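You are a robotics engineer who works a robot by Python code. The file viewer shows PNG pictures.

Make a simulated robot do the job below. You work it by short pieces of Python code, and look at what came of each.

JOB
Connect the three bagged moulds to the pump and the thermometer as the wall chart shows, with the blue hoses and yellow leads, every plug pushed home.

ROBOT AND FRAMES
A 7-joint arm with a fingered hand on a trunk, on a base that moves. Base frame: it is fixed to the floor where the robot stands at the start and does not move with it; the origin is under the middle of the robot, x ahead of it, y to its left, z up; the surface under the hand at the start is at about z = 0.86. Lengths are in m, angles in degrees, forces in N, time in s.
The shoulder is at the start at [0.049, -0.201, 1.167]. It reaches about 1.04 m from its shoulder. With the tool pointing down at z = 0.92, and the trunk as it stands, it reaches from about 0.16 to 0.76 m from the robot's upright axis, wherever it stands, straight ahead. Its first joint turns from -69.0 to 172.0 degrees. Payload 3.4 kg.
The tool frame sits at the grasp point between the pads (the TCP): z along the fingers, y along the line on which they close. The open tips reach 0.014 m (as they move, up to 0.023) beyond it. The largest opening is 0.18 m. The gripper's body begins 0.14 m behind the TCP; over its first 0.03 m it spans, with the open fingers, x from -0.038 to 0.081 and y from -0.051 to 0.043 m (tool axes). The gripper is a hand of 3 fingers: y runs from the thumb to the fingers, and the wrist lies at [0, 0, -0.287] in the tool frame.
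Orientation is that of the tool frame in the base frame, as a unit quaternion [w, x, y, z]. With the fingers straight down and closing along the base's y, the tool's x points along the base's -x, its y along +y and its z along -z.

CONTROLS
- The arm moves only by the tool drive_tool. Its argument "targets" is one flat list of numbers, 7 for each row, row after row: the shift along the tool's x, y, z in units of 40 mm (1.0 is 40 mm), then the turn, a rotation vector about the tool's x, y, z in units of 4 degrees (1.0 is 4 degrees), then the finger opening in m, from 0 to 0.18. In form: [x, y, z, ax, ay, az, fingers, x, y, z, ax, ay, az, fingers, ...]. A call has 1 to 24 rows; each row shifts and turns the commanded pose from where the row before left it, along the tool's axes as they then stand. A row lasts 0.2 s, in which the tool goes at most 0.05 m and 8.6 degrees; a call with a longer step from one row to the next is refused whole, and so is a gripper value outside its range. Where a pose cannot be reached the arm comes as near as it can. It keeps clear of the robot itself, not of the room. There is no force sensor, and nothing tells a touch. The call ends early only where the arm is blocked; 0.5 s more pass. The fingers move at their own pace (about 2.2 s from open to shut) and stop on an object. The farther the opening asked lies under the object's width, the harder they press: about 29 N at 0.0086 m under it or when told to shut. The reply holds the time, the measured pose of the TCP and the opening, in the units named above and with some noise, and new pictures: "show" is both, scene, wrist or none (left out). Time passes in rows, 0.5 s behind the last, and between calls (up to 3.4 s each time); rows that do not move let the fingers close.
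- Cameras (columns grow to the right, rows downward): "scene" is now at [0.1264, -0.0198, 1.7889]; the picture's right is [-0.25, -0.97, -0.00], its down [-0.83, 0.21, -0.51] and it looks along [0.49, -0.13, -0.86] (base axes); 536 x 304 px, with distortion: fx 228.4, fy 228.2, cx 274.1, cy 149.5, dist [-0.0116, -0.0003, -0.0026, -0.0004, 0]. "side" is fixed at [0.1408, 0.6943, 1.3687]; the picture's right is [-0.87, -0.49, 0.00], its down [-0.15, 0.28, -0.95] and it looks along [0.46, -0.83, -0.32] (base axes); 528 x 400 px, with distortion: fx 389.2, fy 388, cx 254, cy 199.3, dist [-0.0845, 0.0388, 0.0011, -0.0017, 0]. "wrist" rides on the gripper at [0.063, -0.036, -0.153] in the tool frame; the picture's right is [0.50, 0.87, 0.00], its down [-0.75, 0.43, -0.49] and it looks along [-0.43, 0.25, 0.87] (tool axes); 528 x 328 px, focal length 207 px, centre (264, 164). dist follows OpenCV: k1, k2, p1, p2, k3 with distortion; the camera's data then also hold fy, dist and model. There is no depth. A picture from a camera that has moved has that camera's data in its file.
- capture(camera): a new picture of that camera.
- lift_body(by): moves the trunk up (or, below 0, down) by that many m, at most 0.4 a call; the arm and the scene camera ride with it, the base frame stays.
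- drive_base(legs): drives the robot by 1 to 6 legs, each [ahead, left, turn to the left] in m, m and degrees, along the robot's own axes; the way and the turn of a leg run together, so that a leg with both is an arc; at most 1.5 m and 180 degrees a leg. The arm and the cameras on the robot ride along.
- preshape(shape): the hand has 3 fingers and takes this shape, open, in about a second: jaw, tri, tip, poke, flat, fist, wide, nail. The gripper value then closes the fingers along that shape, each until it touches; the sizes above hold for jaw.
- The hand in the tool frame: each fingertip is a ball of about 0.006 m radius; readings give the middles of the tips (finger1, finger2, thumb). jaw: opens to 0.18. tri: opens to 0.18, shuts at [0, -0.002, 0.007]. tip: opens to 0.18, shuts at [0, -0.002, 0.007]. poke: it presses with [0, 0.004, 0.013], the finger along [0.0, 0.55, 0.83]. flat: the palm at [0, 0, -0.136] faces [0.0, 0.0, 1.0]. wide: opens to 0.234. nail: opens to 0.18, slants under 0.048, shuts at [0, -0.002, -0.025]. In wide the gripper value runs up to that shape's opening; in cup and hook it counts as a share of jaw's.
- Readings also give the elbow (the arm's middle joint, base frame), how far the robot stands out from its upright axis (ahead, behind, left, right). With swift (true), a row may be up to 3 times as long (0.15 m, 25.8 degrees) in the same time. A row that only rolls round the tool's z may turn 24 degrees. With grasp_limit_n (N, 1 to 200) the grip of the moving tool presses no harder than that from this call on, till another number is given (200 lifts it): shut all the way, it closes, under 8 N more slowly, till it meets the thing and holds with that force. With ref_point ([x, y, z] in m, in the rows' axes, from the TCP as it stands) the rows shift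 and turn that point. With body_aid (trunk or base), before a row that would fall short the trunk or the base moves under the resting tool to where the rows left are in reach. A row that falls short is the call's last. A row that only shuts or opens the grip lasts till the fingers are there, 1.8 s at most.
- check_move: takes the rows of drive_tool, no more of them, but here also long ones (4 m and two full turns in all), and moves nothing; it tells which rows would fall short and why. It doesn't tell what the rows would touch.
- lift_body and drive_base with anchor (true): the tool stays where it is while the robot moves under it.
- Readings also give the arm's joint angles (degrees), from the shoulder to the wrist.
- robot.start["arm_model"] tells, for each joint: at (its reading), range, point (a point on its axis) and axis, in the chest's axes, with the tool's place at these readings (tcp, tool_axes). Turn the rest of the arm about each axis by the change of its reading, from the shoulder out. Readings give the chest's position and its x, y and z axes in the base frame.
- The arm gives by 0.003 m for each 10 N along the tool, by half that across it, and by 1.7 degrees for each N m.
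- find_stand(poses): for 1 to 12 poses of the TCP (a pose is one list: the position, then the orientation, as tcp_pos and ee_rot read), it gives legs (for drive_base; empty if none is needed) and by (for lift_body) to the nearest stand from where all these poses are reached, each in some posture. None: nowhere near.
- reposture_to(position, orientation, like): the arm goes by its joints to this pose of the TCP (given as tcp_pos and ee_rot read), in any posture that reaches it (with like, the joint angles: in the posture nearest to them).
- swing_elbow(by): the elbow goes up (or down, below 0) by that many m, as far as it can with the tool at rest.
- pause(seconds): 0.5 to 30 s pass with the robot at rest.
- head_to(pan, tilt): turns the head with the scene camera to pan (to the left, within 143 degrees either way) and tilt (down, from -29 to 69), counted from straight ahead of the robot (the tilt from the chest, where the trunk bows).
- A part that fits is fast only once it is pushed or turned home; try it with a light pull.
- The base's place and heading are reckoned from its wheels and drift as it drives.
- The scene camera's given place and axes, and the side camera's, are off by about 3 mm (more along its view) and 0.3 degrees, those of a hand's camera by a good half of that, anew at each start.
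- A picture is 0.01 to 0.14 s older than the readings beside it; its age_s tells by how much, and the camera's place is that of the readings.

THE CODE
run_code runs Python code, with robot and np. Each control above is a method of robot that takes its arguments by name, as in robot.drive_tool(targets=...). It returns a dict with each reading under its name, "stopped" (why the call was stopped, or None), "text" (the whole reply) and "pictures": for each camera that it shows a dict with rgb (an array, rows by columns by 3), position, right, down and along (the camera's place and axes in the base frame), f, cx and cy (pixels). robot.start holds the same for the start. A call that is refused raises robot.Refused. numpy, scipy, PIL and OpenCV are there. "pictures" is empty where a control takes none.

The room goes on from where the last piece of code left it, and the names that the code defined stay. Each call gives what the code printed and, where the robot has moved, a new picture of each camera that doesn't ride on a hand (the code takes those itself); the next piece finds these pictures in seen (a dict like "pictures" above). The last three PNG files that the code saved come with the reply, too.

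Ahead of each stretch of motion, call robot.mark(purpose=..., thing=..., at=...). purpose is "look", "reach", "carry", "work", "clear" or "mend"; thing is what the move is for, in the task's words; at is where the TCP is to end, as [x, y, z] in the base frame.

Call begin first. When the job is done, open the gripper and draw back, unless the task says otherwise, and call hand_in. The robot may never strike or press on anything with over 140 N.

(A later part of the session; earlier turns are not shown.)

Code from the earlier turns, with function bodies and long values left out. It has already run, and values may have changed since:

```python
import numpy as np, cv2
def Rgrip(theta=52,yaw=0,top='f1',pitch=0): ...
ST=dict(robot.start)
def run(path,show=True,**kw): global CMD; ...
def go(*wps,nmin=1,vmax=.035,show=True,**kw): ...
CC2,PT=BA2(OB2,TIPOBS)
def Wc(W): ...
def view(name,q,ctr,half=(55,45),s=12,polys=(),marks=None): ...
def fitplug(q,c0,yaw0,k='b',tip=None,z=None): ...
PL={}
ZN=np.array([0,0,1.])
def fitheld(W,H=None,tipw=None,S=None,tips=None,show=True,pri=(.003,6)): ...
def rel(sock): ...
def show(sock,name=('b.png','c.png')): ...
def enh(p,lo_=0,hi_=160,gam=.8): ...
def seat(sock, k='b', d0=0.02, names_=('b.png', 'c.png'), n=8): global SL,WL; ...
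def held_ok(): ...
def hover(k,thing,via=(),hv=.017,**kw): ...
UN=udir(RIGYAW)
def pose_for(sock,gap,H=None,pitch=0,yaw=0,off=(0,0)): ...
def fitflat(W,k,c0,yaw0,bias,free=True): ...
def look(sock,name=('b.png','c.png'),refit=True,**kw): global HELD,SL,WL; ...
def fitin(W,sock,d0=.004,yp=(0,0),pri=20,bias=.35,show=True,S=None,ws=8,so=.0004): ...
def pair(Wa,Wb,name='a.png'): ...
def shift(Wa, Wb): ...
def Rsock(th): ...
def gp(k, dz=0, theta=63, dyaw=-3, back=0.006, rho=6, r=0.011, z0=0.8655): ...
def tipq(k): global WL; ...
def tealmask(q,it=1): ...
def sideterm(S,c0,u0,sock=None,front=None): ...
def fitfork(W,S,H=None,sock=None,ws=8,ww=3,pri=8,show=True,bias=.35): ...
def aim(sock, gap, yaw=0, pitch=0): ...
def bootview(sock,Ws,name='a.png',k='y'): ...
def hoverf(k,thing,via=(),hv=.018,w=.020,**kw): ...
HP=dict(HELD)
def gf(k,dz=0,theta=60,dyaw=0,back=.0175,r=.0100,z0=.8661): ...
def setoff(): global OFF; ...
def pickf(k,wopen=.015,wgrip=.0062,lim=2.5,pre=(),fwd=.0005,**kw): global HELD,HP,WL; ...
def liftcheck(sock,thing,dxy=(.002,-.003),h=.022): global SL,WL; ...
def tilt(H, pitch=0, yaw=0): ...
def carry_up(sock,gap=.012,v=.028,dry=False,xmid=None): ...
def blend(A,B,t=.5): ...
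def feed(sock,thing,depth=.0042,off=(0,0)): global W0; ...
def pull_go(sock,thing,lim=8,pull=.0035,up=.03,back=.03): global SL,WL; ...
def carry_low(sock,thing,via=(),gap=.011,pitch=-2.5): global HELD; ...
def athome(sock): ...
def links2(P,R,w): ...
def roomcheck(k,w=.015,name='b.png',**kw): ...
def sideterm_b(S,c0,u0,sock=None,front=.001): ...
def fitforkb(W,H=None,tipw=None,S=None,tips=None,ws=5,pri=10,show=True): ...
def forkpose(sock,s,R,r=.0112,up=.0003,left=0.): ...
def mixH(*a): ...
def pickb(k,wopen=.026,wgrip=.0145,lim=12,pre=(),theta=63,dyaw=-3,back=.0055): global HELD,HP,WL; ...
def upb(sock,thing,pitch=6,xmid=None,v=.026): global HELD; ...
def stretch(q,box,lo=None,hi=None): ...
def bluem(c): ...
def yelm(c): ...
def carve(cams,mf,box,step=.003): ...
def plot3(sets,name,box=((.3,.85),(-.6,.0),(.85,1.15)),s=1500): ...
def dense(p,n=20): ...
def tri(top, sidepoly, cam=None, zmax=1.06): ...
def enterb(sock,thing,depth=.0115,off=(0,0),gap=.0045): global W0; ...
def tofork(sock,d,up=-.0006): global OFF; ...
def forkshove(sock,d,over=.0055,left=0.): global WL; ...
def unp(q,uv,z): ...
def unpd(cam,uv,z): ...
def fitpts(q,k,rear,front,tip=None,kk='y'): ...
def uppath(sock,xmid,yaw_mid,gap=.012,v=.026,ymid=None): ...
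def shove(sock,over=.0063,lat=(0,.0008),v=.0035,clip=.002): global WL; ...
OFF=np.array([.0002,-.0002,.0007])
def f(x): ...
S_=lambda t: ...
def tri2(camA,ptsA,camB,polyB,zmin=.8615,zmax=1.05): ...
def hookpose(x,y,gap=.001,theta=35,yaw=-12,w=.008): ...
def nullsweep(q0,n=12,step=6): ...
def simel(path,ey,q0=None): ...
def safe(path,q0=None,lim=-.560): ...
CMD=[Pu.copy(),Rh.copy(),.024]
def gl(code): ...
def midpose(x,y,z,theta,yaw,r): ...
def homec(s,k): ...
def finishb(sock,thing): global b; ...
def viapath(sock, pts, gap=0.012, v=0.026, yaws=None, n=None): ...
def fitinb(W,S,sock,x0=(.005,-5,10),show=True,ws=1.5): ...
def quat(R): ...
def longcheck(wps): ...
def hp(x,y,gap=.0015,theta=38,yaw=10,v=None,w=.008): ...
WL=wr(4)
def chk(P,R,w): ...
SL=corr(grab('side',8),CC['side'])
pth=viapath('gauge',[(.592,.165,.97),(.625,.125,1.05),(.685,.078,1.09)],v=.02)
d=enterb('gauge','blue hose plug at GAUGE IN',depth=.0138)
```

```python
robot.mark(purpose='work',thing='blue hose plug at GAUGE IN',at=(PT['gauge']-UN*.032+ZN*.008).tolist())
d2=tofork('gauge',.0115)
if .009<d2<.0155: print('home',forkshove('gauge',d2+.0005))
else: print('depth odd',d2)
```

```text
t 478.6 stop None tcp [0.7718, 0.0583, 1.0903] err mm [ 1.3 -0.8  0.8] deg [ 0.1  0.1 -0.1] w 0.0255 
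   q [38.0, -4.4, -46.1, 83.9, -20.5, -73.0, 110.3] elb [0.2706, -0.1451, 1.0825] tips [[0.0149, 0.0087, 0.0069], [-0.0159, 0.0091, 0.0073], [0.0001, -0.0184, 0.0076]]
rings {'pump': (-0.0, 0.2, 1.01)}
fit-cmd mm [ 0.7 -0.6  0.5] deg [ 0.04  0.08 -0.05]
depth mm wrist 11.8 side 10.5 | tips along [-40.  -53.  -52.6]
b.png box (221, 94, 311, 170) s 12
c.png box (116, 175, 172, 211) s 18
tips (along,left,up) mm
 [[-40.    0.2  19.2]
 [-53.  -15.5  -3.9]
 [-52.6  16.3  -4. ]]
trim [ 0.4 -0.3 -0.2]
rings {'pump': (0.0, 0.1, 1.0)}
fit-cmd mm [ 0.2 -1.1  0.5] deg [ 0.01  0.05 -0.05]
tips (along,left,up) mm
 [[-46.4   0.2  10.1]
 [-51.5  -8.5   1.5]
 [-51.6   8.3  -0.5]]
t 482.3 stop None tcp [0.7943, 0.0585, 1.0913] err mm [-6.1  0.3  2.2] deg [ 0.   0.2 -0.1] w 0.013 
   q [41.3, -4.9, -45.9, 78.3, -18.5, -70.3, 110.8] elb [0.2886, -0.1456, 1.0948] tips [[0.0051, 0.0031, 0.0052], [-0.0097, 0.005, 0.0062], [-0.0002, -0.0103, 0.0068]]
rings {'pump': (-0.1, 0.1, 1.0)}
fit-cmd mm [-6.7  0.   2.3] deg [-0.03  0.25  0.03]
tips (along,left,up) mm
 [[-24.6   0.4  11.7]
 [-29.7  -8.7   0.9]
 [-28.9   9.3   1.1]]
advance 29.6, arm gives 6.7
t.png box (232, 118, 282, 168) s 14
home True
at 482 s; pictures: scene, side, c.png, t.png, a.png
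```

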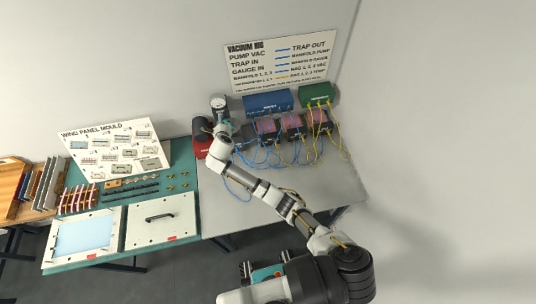

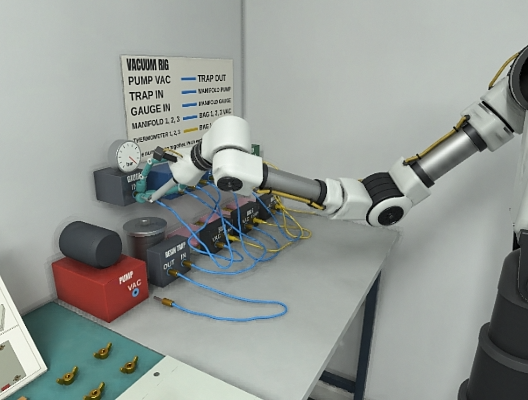

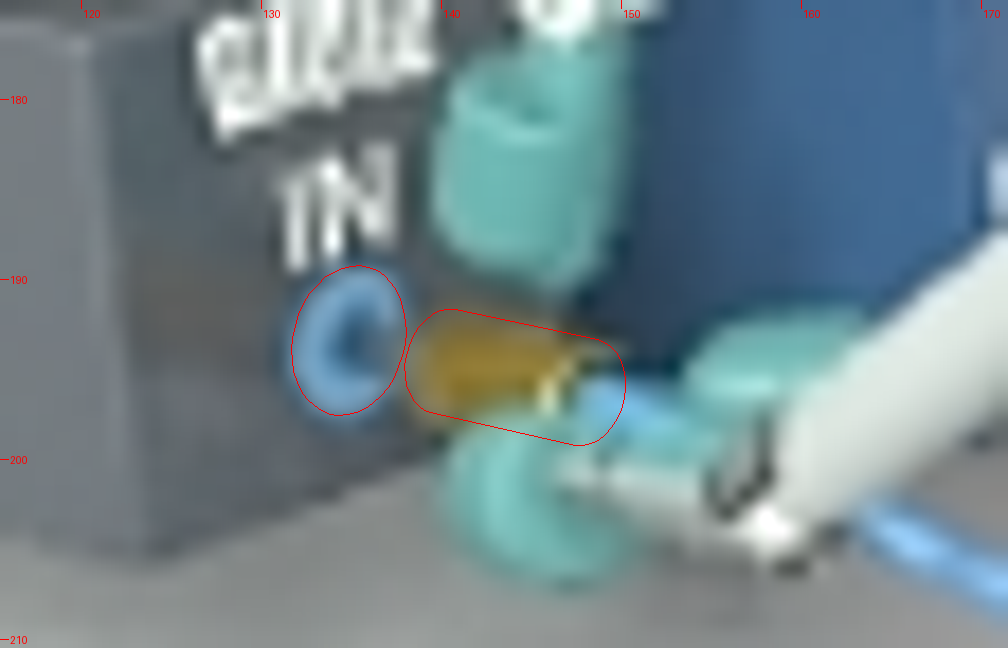

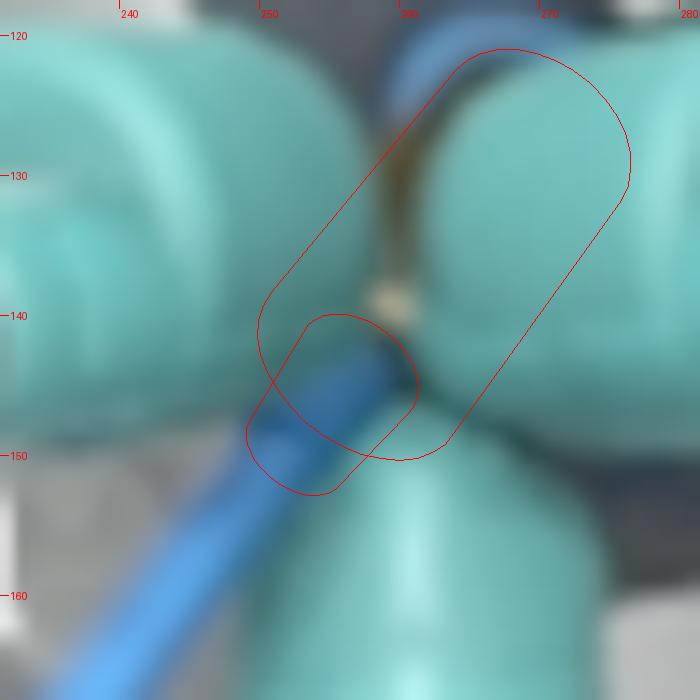

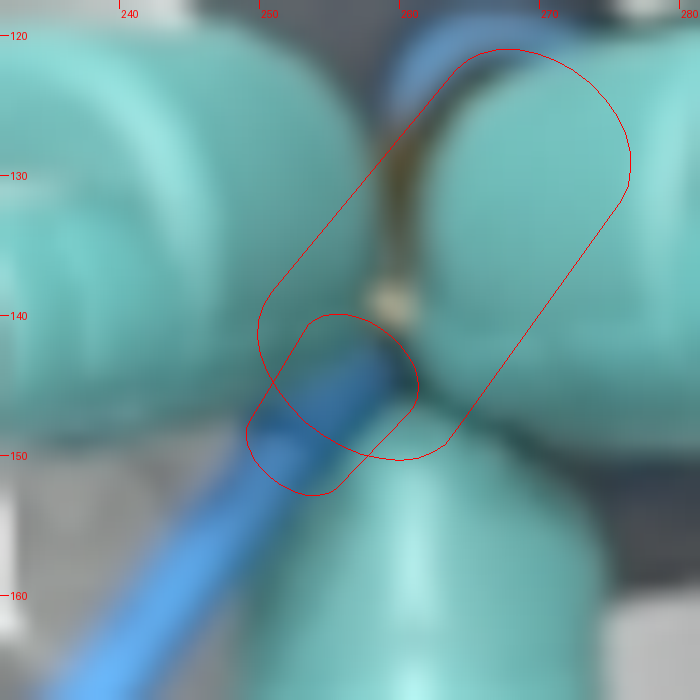

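```python
b=pull_go('gauge','blue hose plug at GAUGE IN',lim=6,pull=.0045)
print([(np.round(x[0],3),x[2]) for x in b]);print(ST['joint angles'],ST['elbow'])
o=seat('gauge','b',d0=.03);view('a.png',SL,(200,255),(100,80),7)
```

```text
pull: hand moved -2.9, arm gives 1.6
rings {'pump': (0.0, 0.1, 0.99)}
fit-cmd mm [ 0.8 -0.6 -0.5] deg [ 0.01  0.18 -0.05]
depth mm wrist 29.8 side 26.2 | tips along [-20.4 -35.  -34.7]
b.png box (222, 93, 312, 169) s 12
c.png box (116, 175, 172, 211) s 18
t.png box (234, 115, 284, 165) s 14
t.png box (236, 114, 286, 164) s 14
[(array([0.774, 0.059, 1.098]), 0.028), (array([0.759, 0.059, 1.119]), 0.028)]
[40.2, -4.7, -45.9, 80.1, -19.3, -70.9, 110.8] [0.283, -0.1483, 1.0903]
rings {'pump': (0.0, 0.1, 0.99)}
fit-cmd mm [ 0.9 -0.6 -0.4] deg [ 0.01  0.18 -0.05]
depth mm wrist 29.8 side 26.2 | tips along [-20.4 -35.  -34.7]
b.png box (222, 94, 312, 170) s 12
c.png box (116, 175, 172, 211) s 18
a.png box (100, 175, 300, 335) s 7
at 485 s; pictures: scene, side, b.png, c.png, a.png
```

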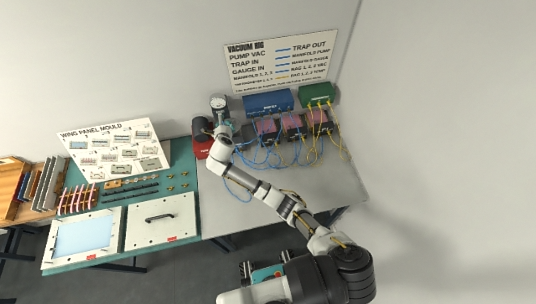

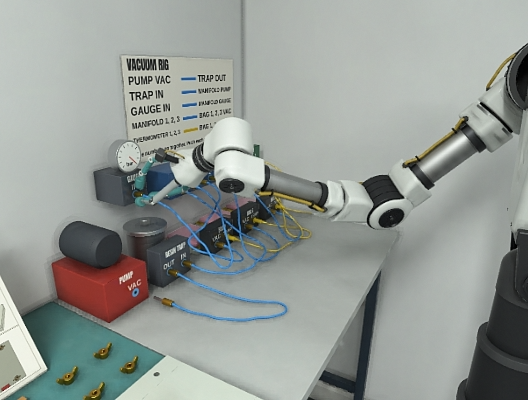

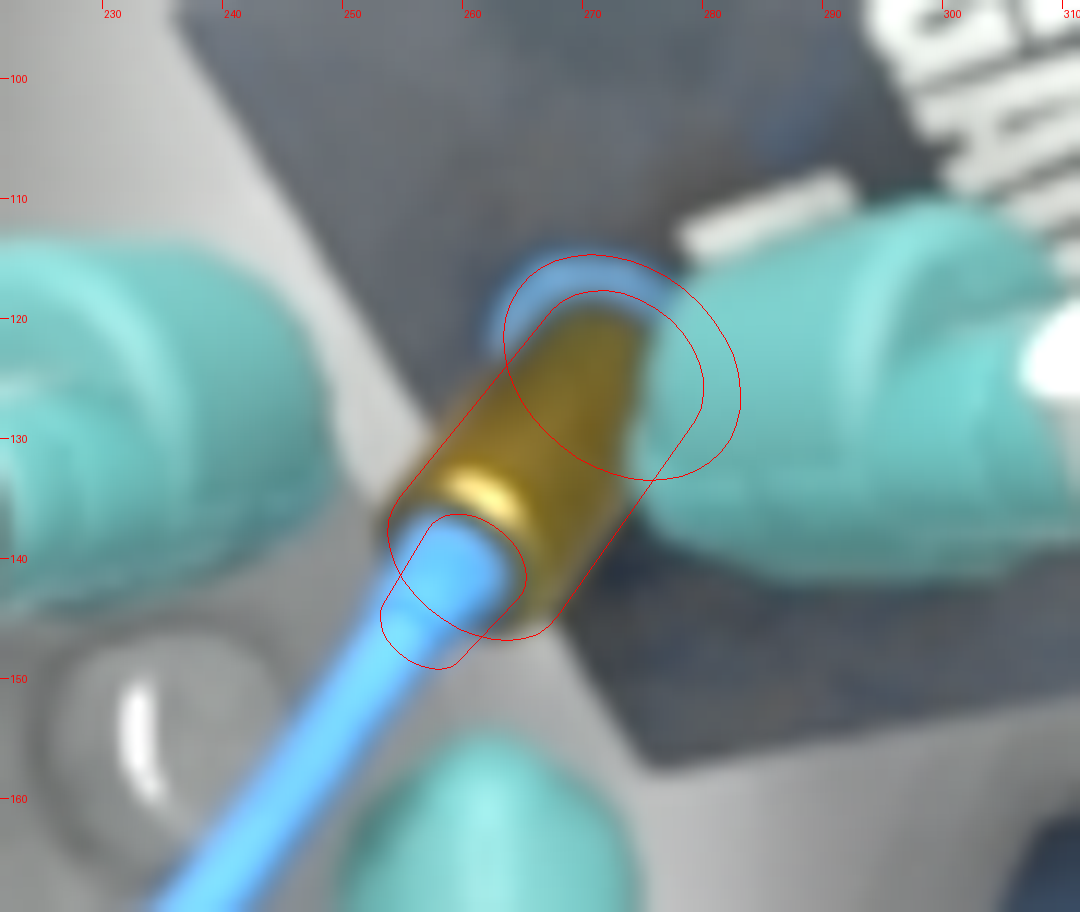

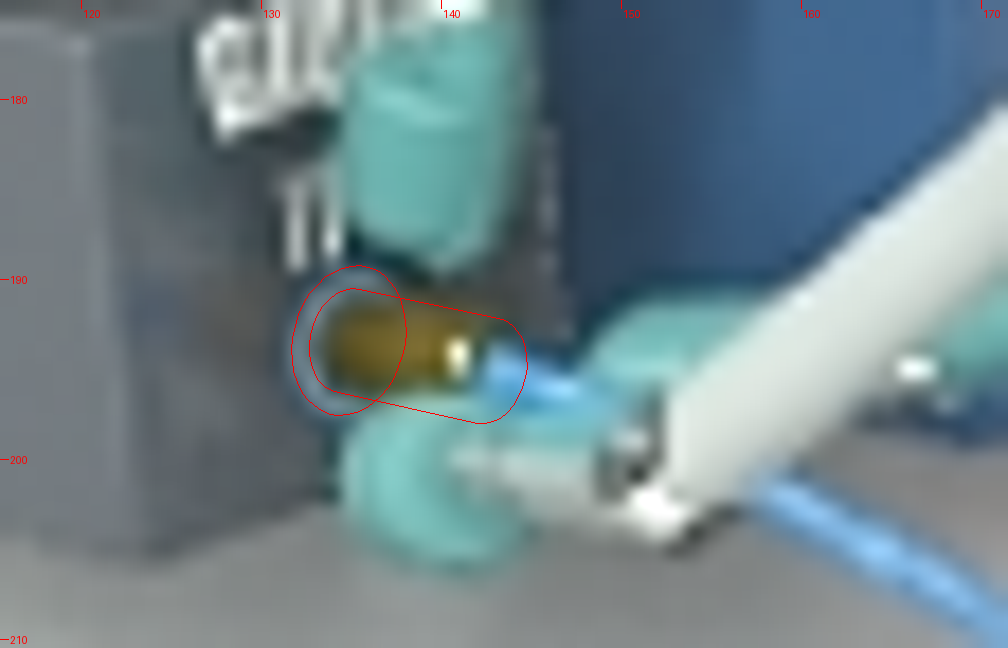

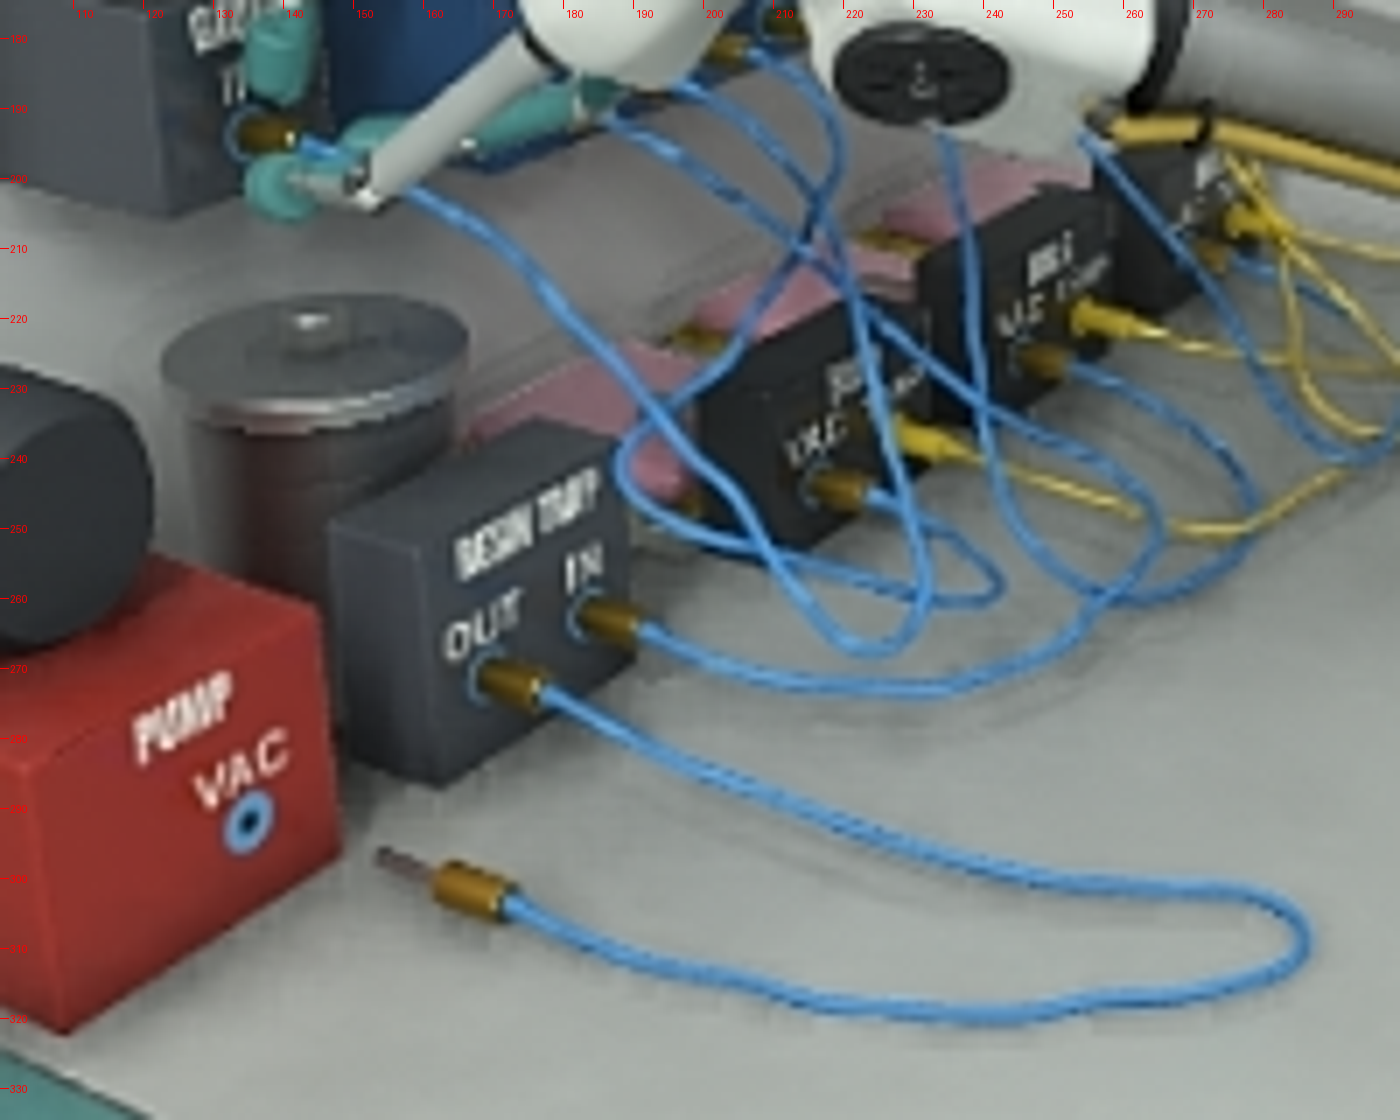

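```python
PL['B0']=fitplug(SL,np.array([.681,.131,.8671]),0.);print(PL['B0'])
PL['B0']=(PL['B0'][0]+[.0015,.0008,0],PL['B0'][1])
via=list(b)+[(np.array([.705,.09,1.112]),Rgrip(59,-2),.026),(np.array([.662,.138,1.04]),Rgrip(60,-3),.026),(np.array([.664,.138,.955]),Rgrip(61,-3),.026,.03)]
ok=hover('B0','blue hose plug for PUMP VAC',via=via,dyaw=-3,theta=61)
setoff();roomcheck('B0',w=.026,theta=61,dyaw=-3,back=.0055,r=.0151,z0=.8680)
```

```text
(array([0.6791, 0.1308, 0.8671]), np.float64(0.5603277187225615))
predicted {'low': 0.059, 'ymin': -0.205, 'elbow': array([ 0.19, -0.14,  1.03]), 'q': array([ 25.,  -6., -61.,  69., -41., -62., 138.])} min y -0.218 max j7 138.0
t 487.9 stop None tcp [0.6711, 0.1313, 0.8912] err mm [-1.   0.3 -0.6] deg [-0.2  0.1 -0.3] w 0.0252 
   q [24.7, -5.7, -60.9, 68.6, -40.6, -62.5, 138.4] elb [0.1926, -0.1344, 1.0315] tips [[0.017, 0.0086, 0.0069], [-0.017, 0.0096, 0.0083], [-0.0002, -0.0182, 0.0066]]
B0 (array([0.6781, 0.1316, 0.8671]), np.float64(0.4011279154878929)) moved mm [-2.4  0.   0. ]
a.png box (194, 98, 304, 182) s 11
OFF [0.4883 0.0407 0.1479]
thumb least room 19.4 mm at link point 3 [0.659 0.156 0.869]
f2 least room 18.5 mm at link point 3 [0.659 0.106 0.867]
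b.png box (100, 80, 360, 300) s 5
at 488 s; pictures: scene, side, a.png, b.png
```

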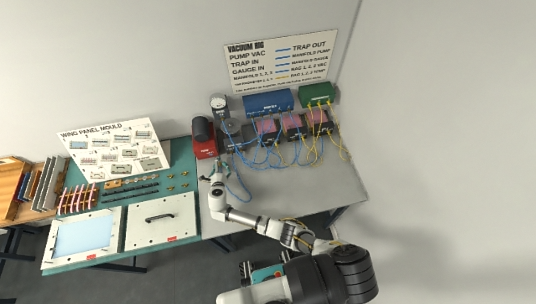

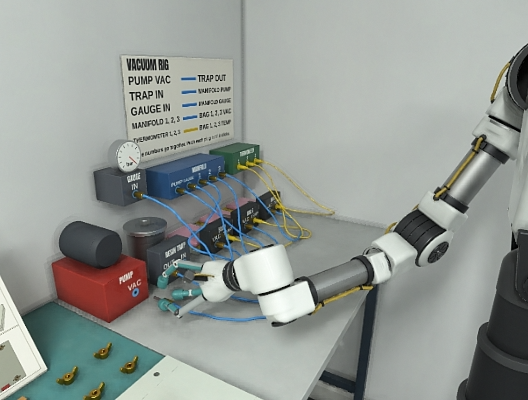

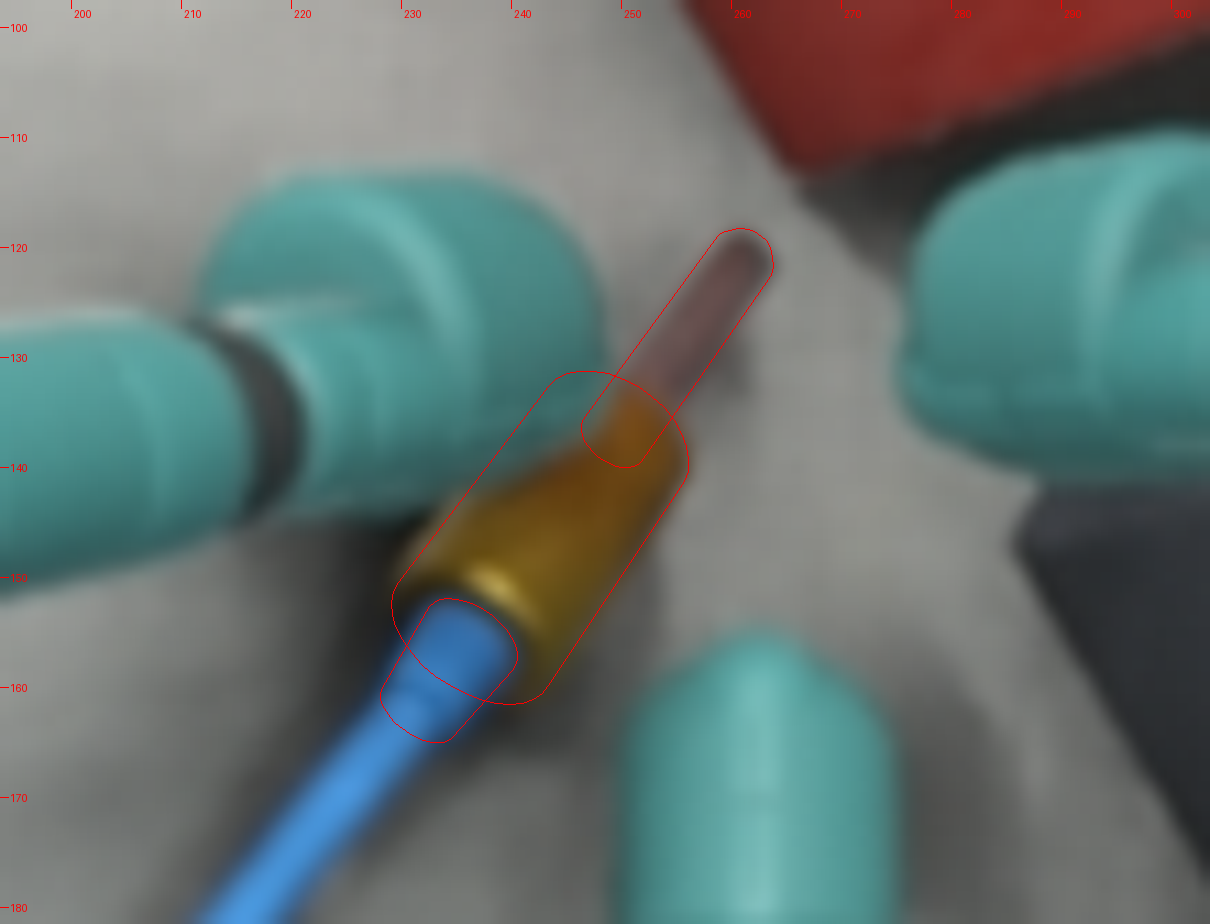

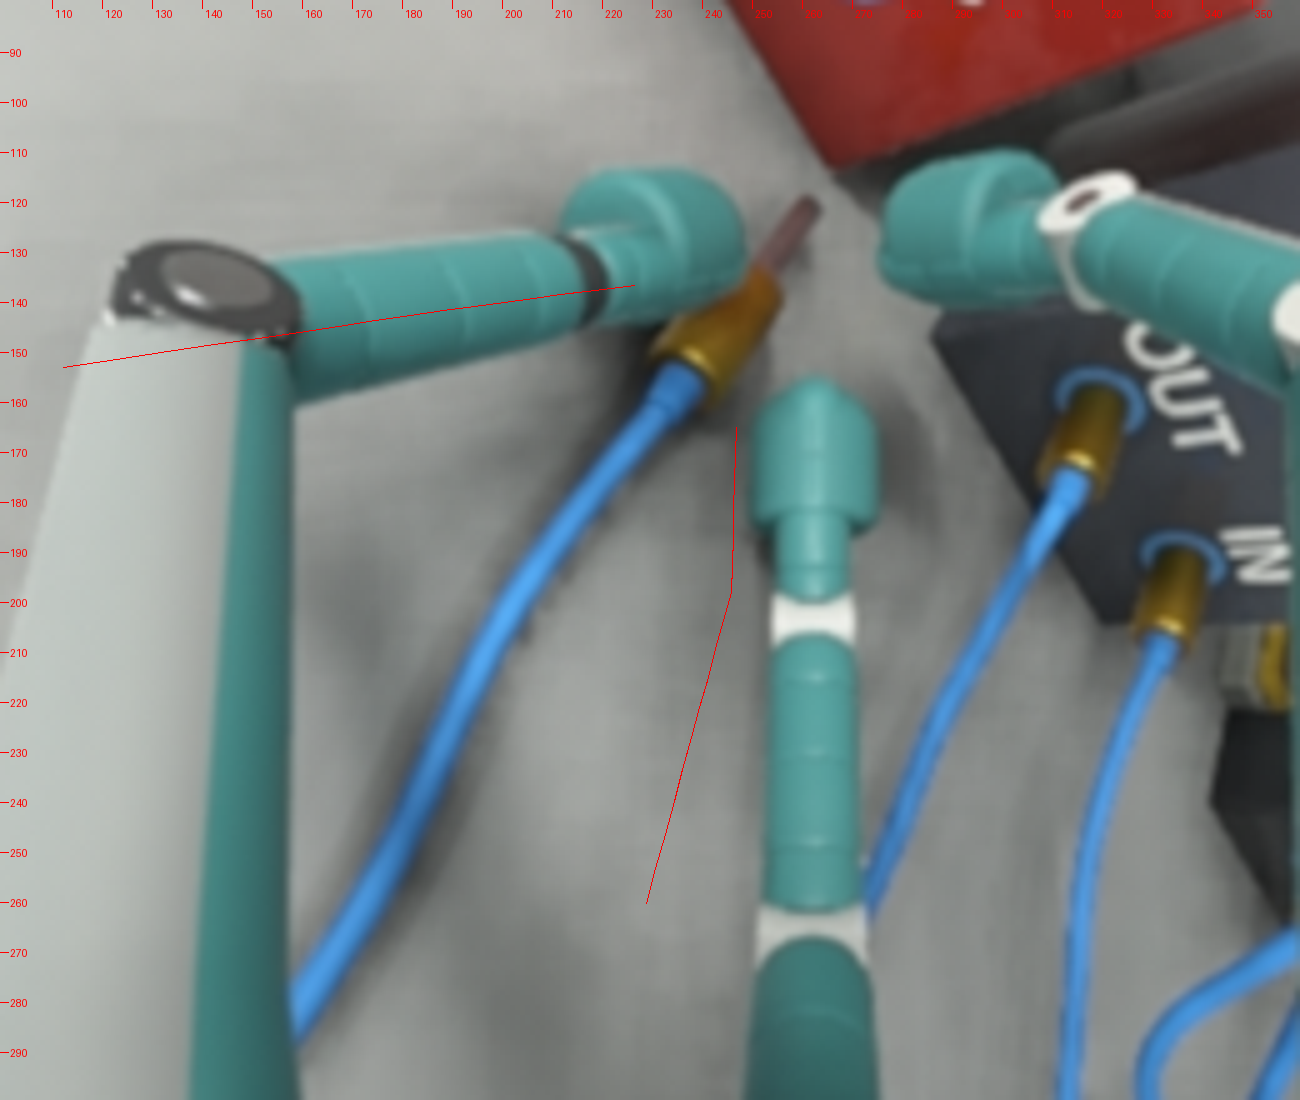

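```python
Pg,Rg=gf('B0',theta=61,dyaw=-3,back=.006,r=.0151,z0=.8663)
robot.mark(purpose='reach',thing='blue hose plug for PUMP VAC',at=Pg.tolist())
ok=pickb('B0',wgrip=.013,lim=7,theta=61,dyaw=-3,back=.006);print(ok,ST['width'])
HELD=tilt(HP,pitch=0);Pp,Rp=pose_for('pump',.010);print(CMD[0].round(4),Pp.round(4))
```

```text
t 489.1 stop None tcp [0.6707, 0.1327, 0.8787] err mm [1.5 1.1 1.6] deg [-0.1 -0.  -0. ] w 0.0252 
   q [24.3, -5.9, -61.2, 66.6, -41.8, -61.3, 140.3] elb [0.188, -0.1348, 1.0307] tips [[0.017, 0.0086, 0.0069], [-0.0164, 0.0093, 0.0072], [-0.0002, -0.0182, 0.0066]]
t 490.1 stop None tcp [0.6699, 0.131, 0.8753] err mm [ 0.7 -0.6 -0.8] deg [-0.1  0.1 -0.1] w 0.0164 
   q [24.2, -5.8, -61.2, 66.4, -41.9, -61.1, 140.4] elb [0.188, -0.1348, 1.0307] tips [[0.0074, 0.004, 0.0051], [-0.0103, 0.0083, 0.0061], [-0.0001, -0.0146, 0.0076]]
B0 (array([0.6788, 0.1297, 0.8671]), np.float64(0.8055537147639665)) moved mm [ 0.6 -1.9  0. ]
a.png box (209, 94, 319, 178) s 11
rings {'pump': (0.1, 0.0, 1.01)}
fit-cmd mm [ 0.7 -0.9  0.1] deg [-0.01  0.08 -0.04]
along [-0.3 -6.6 -5. ] left [  0.9 -11.3  13.6] z [881.2 869.2 866.1]
a.png box (225, 100, 305, 170) s 12
held c [-3.6 -1.3 12.2] [0.45  0.191 0.872]
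True 0.0164
[0.6692 0.1316 0.8761] [0.6758 0.1716 0.905 ]
at 490 s; pictures: scene, side, a.png
```

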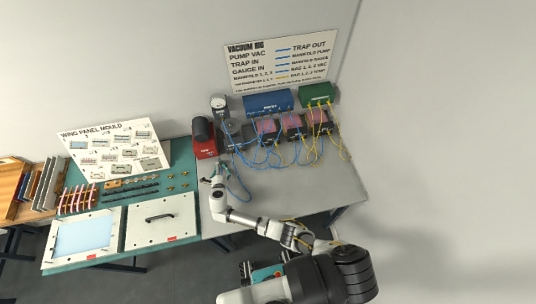

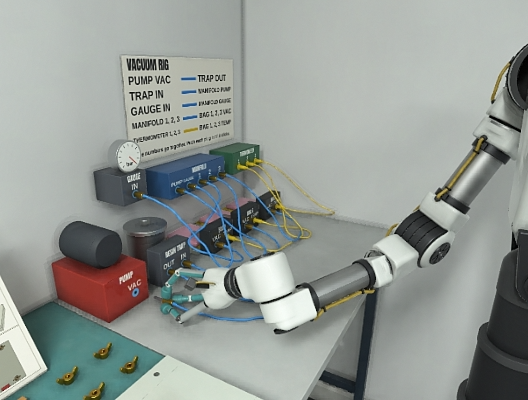

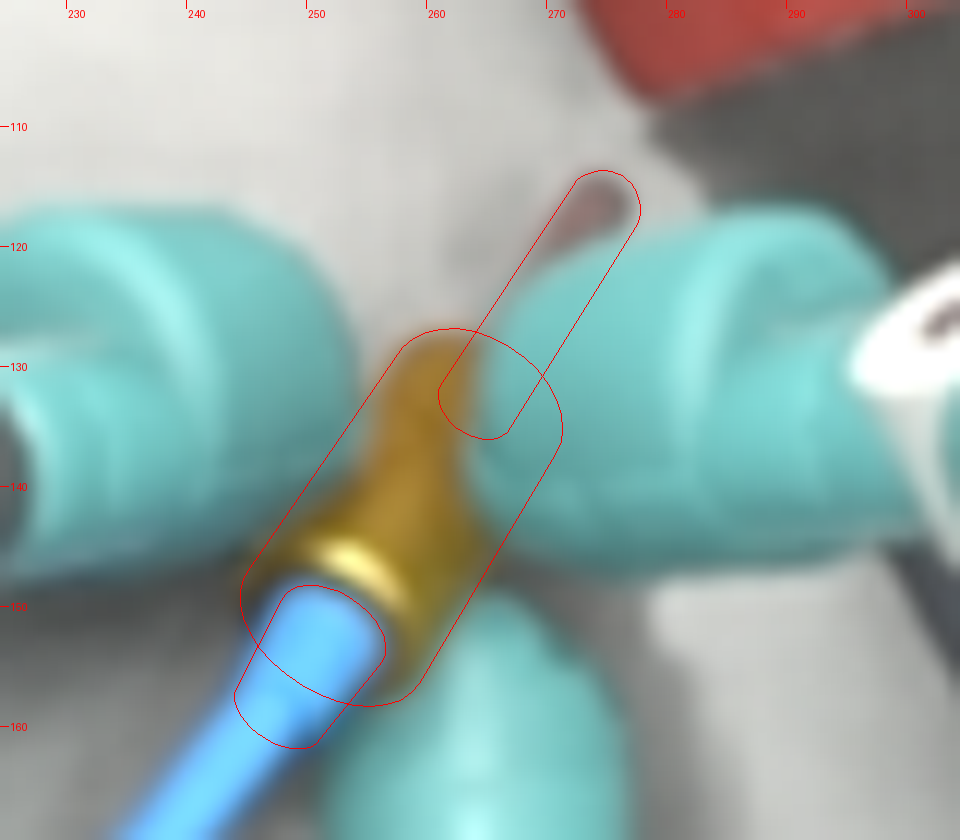

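```python
Pp,Rp=pose_for('pump',.010);Pp=Pp-OFF*.7
robot.mark(purpose='carry',thing='blue hose plug for PUMP VAC',at=Pp.tolist())
go((CMD[0]+[0,0,.013],CMD[1],CMD[2],.006))
if held_ok():
    go((Pp+[-.005,-.010,-.001],Rp,CMD[2],.014),(Pp,Rp,CMD[2],.008));print(held_ok())
    look('pump',pri=(.002,2.));view('a.png',enh(Wc(WL),0,170),(275,118),(18,15),26)
```

```text
t 491.2 stop None tcp [0.6712, 0.1312, 0.8886] err mm [ 2.  -0.4 -0.5] deg [-0.1  0.1 -0.1] w 0.0162 
   q [24.2, -5.8, -60.6, 68.4, -41.2, -62.2, 138.5] elb [0.1881, -0.1344, 1.0267] tips [[0.0074, 0.004, 0.0051], [-0.0103, 0.0083, 0.0061], [-0.0001, -0.0146, 0.0076]]
t 492.7 stop None tcp [0.6758, 0.1703, 0.9046] err mm [ 0.3 -1.3 -0.3] deg [-0.   0.1 -0. ] w 0.0162 
   q [27.4, -12.4, -61.4, 61.3, -41.7, -65.0, 140.7] elb [0.2026, -0.0884, 1.0503] tips [[0.0074, 0.004, 0.0051], [-0.0116, 0.0064, 0.0073], [-0.0001, -0.0146, 0.0076]]
True
rings {'pump': (0.2, 0.0, 0.98)}
fit-cmd mm [ 0.8 -0.9  0.6] deg [-0.03  0.04 -0.04]
held dx mm [-1.7  1.5  1.5] yaw,pitch [-0.8  0.4] tipdist [12.5 11.9 12.3] tool c [-2.5 -2.2  9.9] u [0.449 0.206 0.869]
tip-socket mm: along -11.3 left -0.0 up 2.2 | yaw -0.8 pitch 0.4
b.png box (228, 98, 308, 168) s 14
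c.png box (117, 273, 173, 309) s 20
a.png box (257, 103, 293, 133) s 26
at 493 s; pictures: scene, side, b.png, c.png, a.png
```

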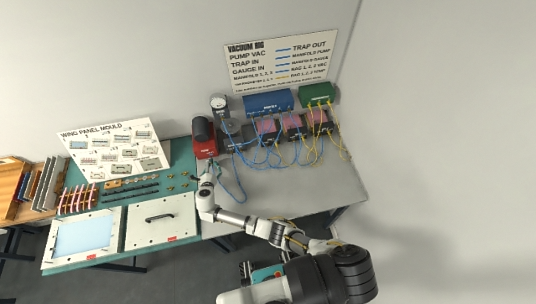

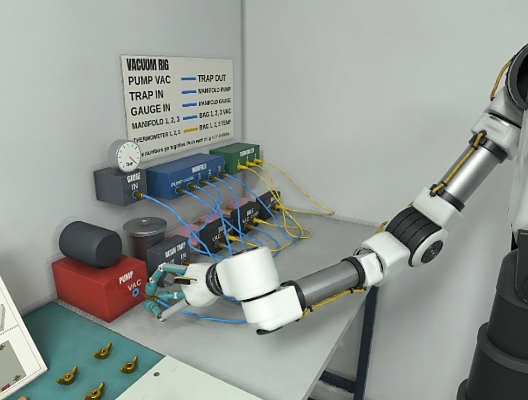

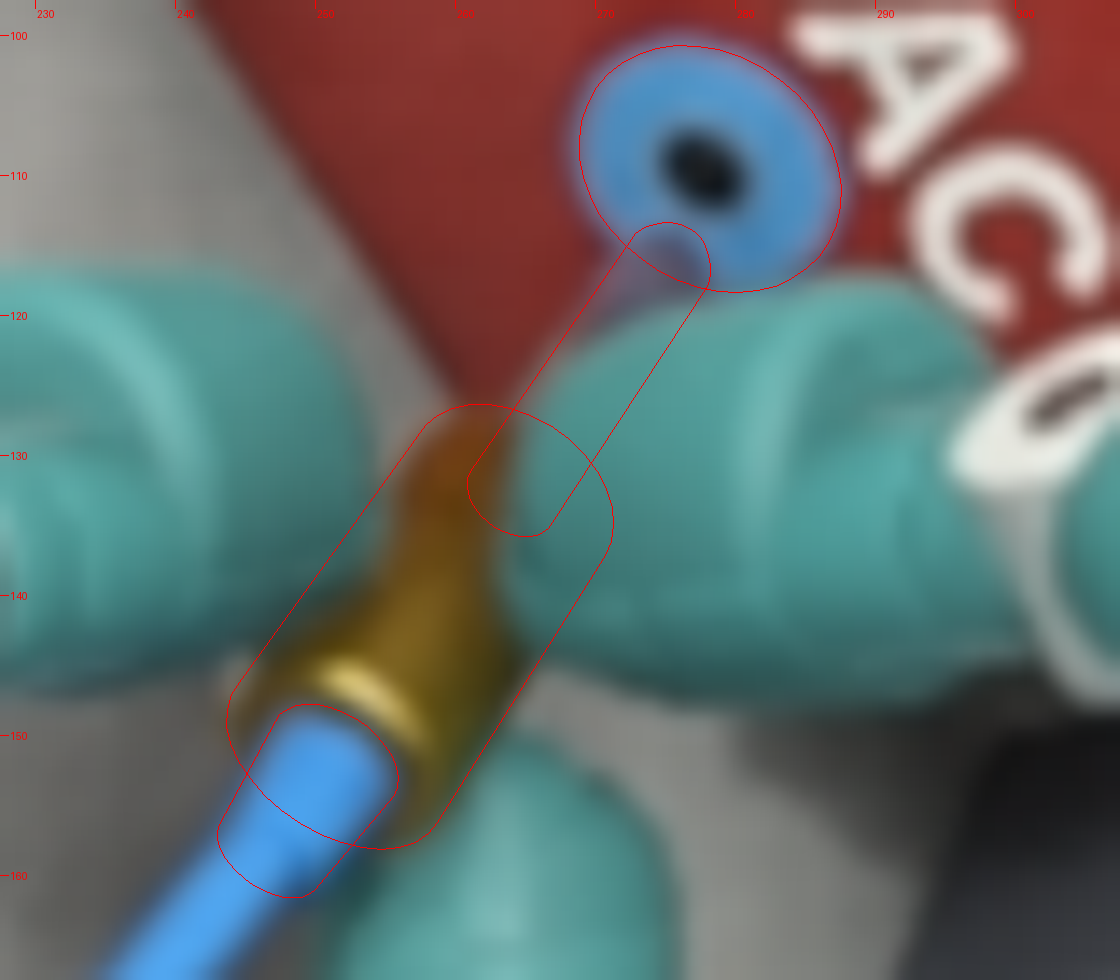

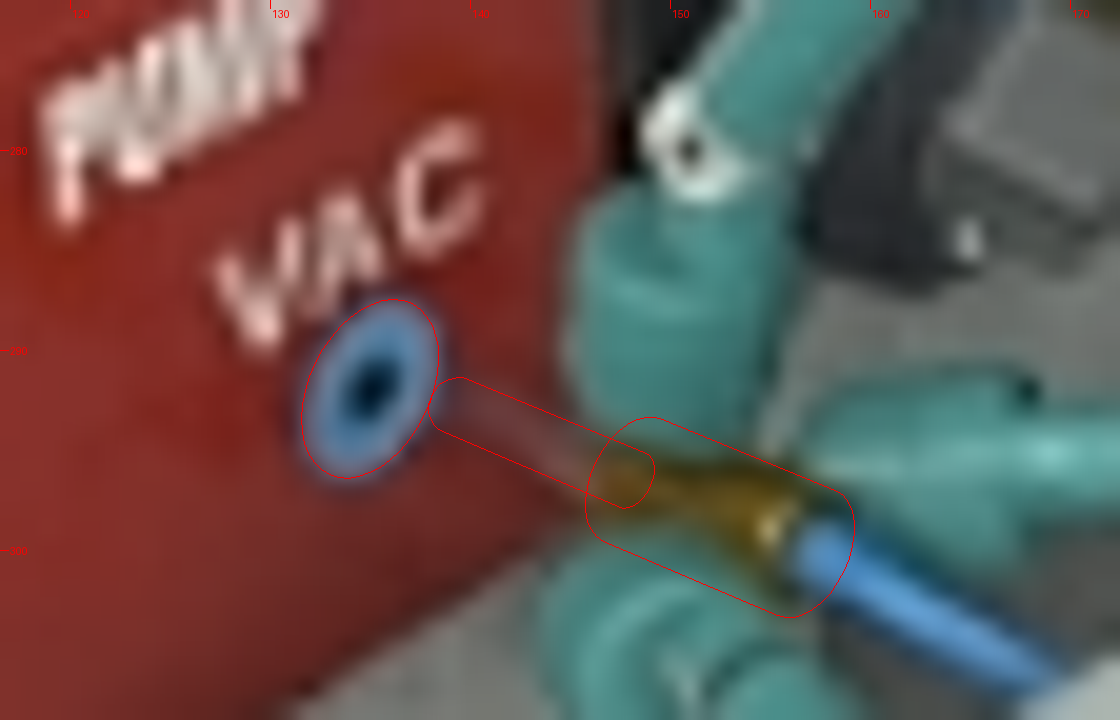

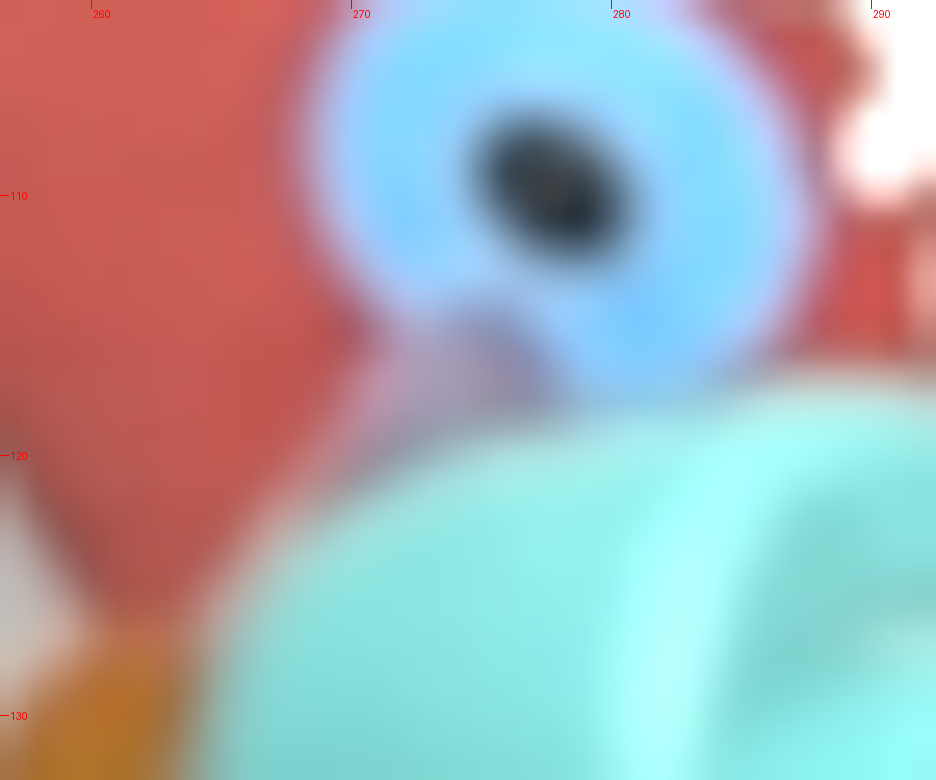

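```python
HELD=fitheld(WL,tipw=(274.7,116.7),pri=(.0015,1.5));rel('pump')
d=enterb('pump','blue hose plug at PUMP VAC',depth=.0135);print(d)
```

```text
held dx mm [-0.4  0.1  0.2] yaw,pitch [-0.1 -0.7] tipdist [12.4 12.1 12.2] tool c [-2.5 -2.3  9.5] u [0.439 0.202 0.875]
tip-socket mm: along -11.7 left 0.0 up 1.9 | yaw -0.9 pitch -0.3
t 495.0 stop None tcp [0.6995, 0.1706, 0.9028] err mm [-1.1  0.4  0.1] deg [ 0.  -0.   0.1] w 0.016 
   q [29.8, -12.7, -60.7, 57.1, -41.1, -61.2, 141.4] elb [0.2185, -0.0916, 1.0541] tips [[0.0058, 0.003, 0.0046], [-0.0116, 0.0064, 0.0073], [-0.0002, -0.0133, 0.0064]]
fit-cmd mm [-0.2  0.4 -0.1] deg [-0.   -0.03  0.08]
held dx mm [-0.8 -0.5 -0.6] yaw,pitch [-0.6  1.5] tipdist [11.6 11.6 11.3] tool c [-3.6 -2.3  9.1] u [0.453 0.223 0.863]
tip-socket mm: along 11.7 left 0.3 up -0.1 | yaw -0.5 pitch 1.5
b.png box (228, 98, 308, 168) s 14
c.png box (117, 273, 173, 309) s 20
tips (along,left,up) mm
 [[-29.8   0.7  10.3]
 [-34.3 -10.8  -2.7]
 [-34.1  12.   -2.2]]
0.011656252604701978
at 495 s; pictures: scene, side, b.png, c.png
```

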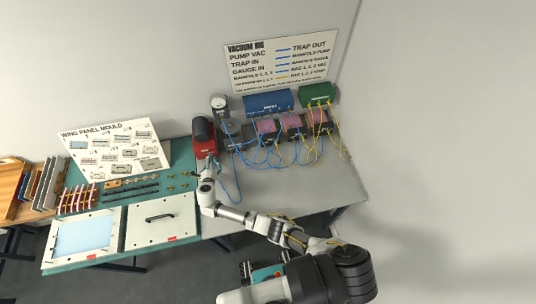

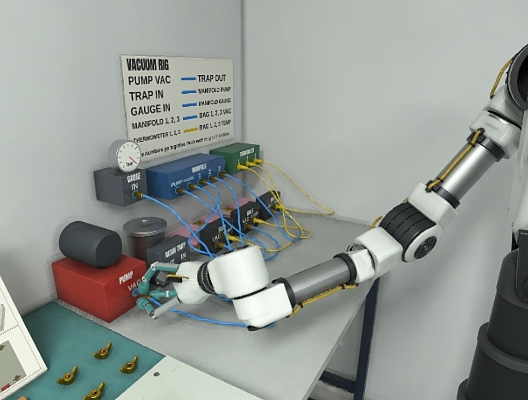

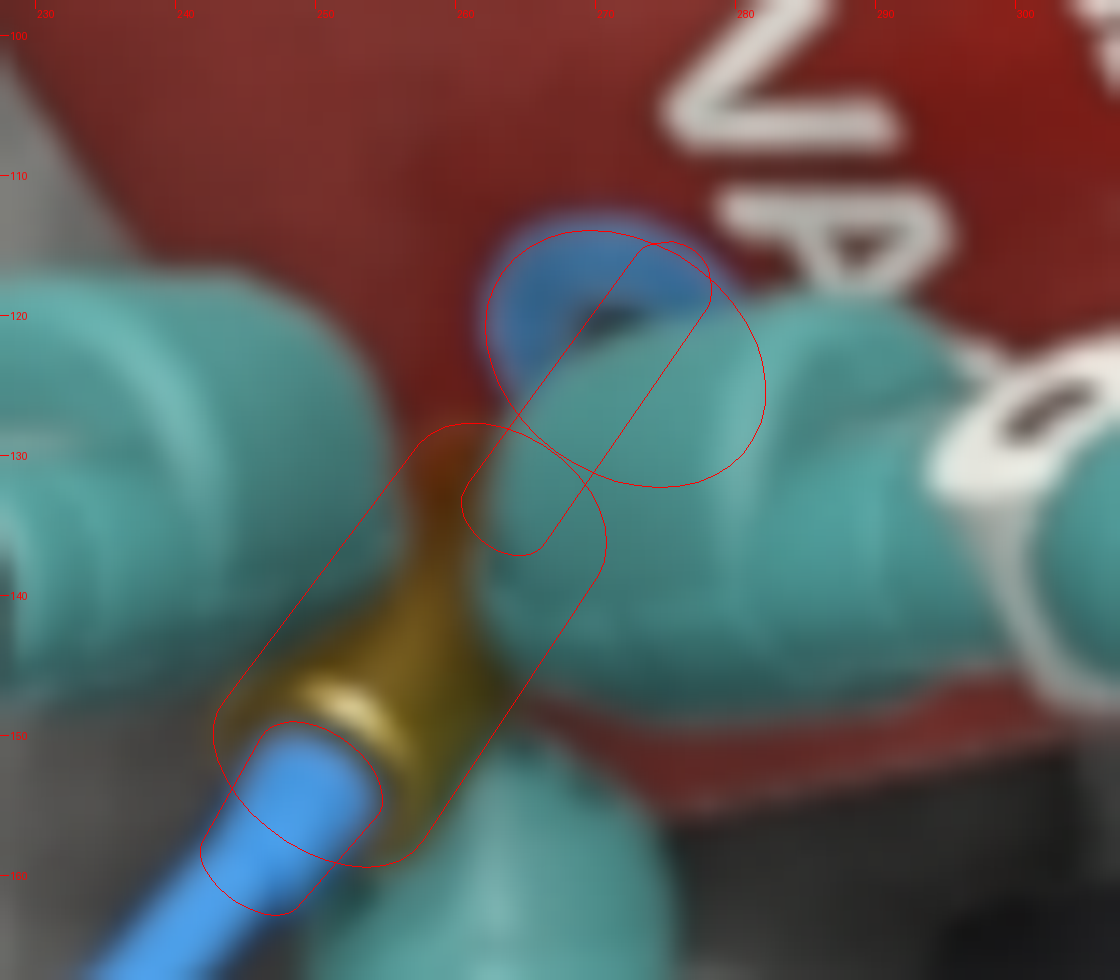

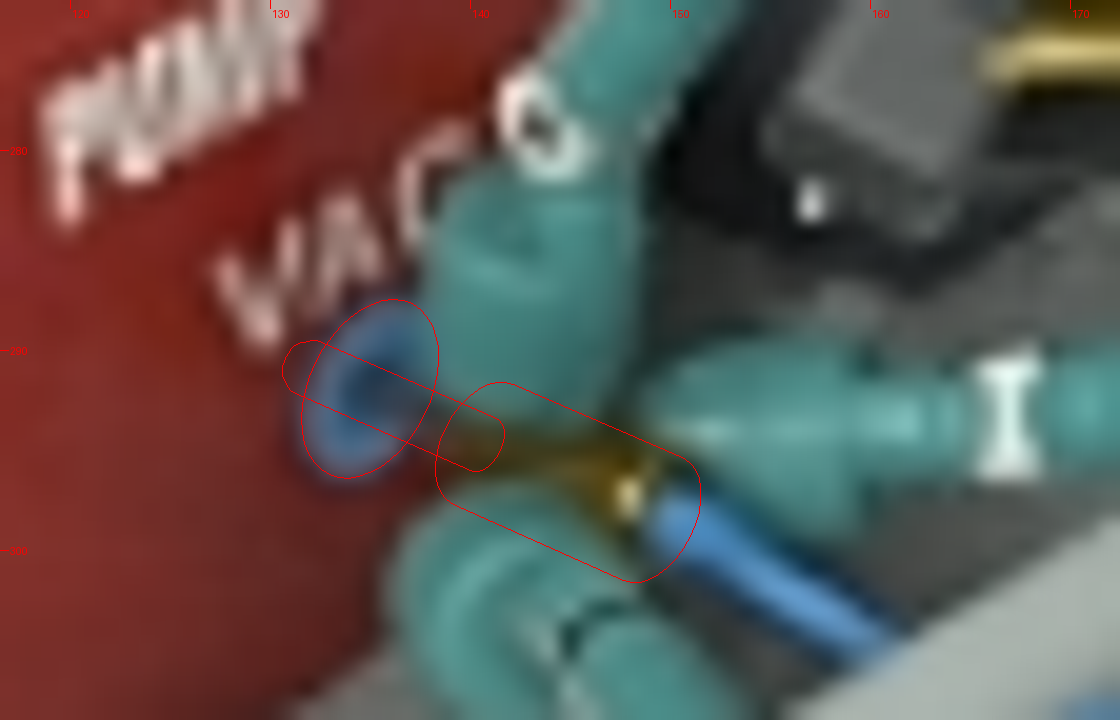

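```python
robot.mark(purpose='work',thing='blue hose plug at PUMP VAC',at=(PT['pump']-UN*.032+ZN*.008).tolist())
d2=tofork('pump',.0112)
if .009<d2<.0155: print('home',forkshove('pump',d2+.0005))
else: print('depth odd',d2)
```

```text
t 496.5 stop None tcp [0.6836, 0.1694, 0.9028] err mm [ 1.9 -0.5 -0.2] deg [-0.1  0.1  0. ] w 0.0234 
   q [27.3, -10.7, -60.4, 63.4, -39.3, -61.9, 136.7] elb [0.2048, -0.1032, 1.0441] tips [[0.0149, 0.0099, 0.0061], [-0.0152, 0.0083, 0.0068], [0.0, -0.0179, 0.007]]
fit-cmd mm [ 1.8  0.  -0.6] deg [-0.11  0.1   0.04]
depth mm wrist 10.8 side 11.0 | tips along [-39.6 -52.4 -52.3]
b.png box (221, 94, 311, 170) s 12
c.png box (117, 273, 173, 309) s 18
tips (along,left,up) mm
 [[-39.6  -1.4  19.1]
 [-52.4 -15.1  -4.5]
 [-52.3  15.2  -4.6]]
trim [-1.1 -0.   0.3]
fit-cmd mm [1.  0.1 0.1] deg [-0.04  0.05  0.01]
tips (along,left,up) mm
 [[-46.4  -0.4  11.9]
 [-51.9  -9.4   0.8]
 [-51.5   7.5   0.1]]
t 499.8 stop None tcp [0.7045, 0.1698, 0.9047] err mm [-5.8 -0.1  1.5] deg [-0.   0.3  0. ] w 0.0115 
   q [30.7, -11.8, -60.3, 58.6, -37.0, -59.8, 137.5] elb [0.2232, -0.0952, 1.0551] tips [[0.0052, 0.0032, 0.006], [-0.0103, 0.0044, 0.0071], [0.0001, -0.0096, 0.0056]]
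fit-cmd mm [-4.7  0.4  1.3] deg [-0.04  0.34  0.01]
tips (along,left,up) mm
 [[-23.5   0.4  10.9]
 [-29.   -8.4  -0.7]
 [-29.3   8.9   1.8]]
advance 29.7, arm gives 4.7
t.png box (232, 118, 282, 168) s 14
home True
at 500 s; pictures: scene, side, c.png, t.png, a.png
```

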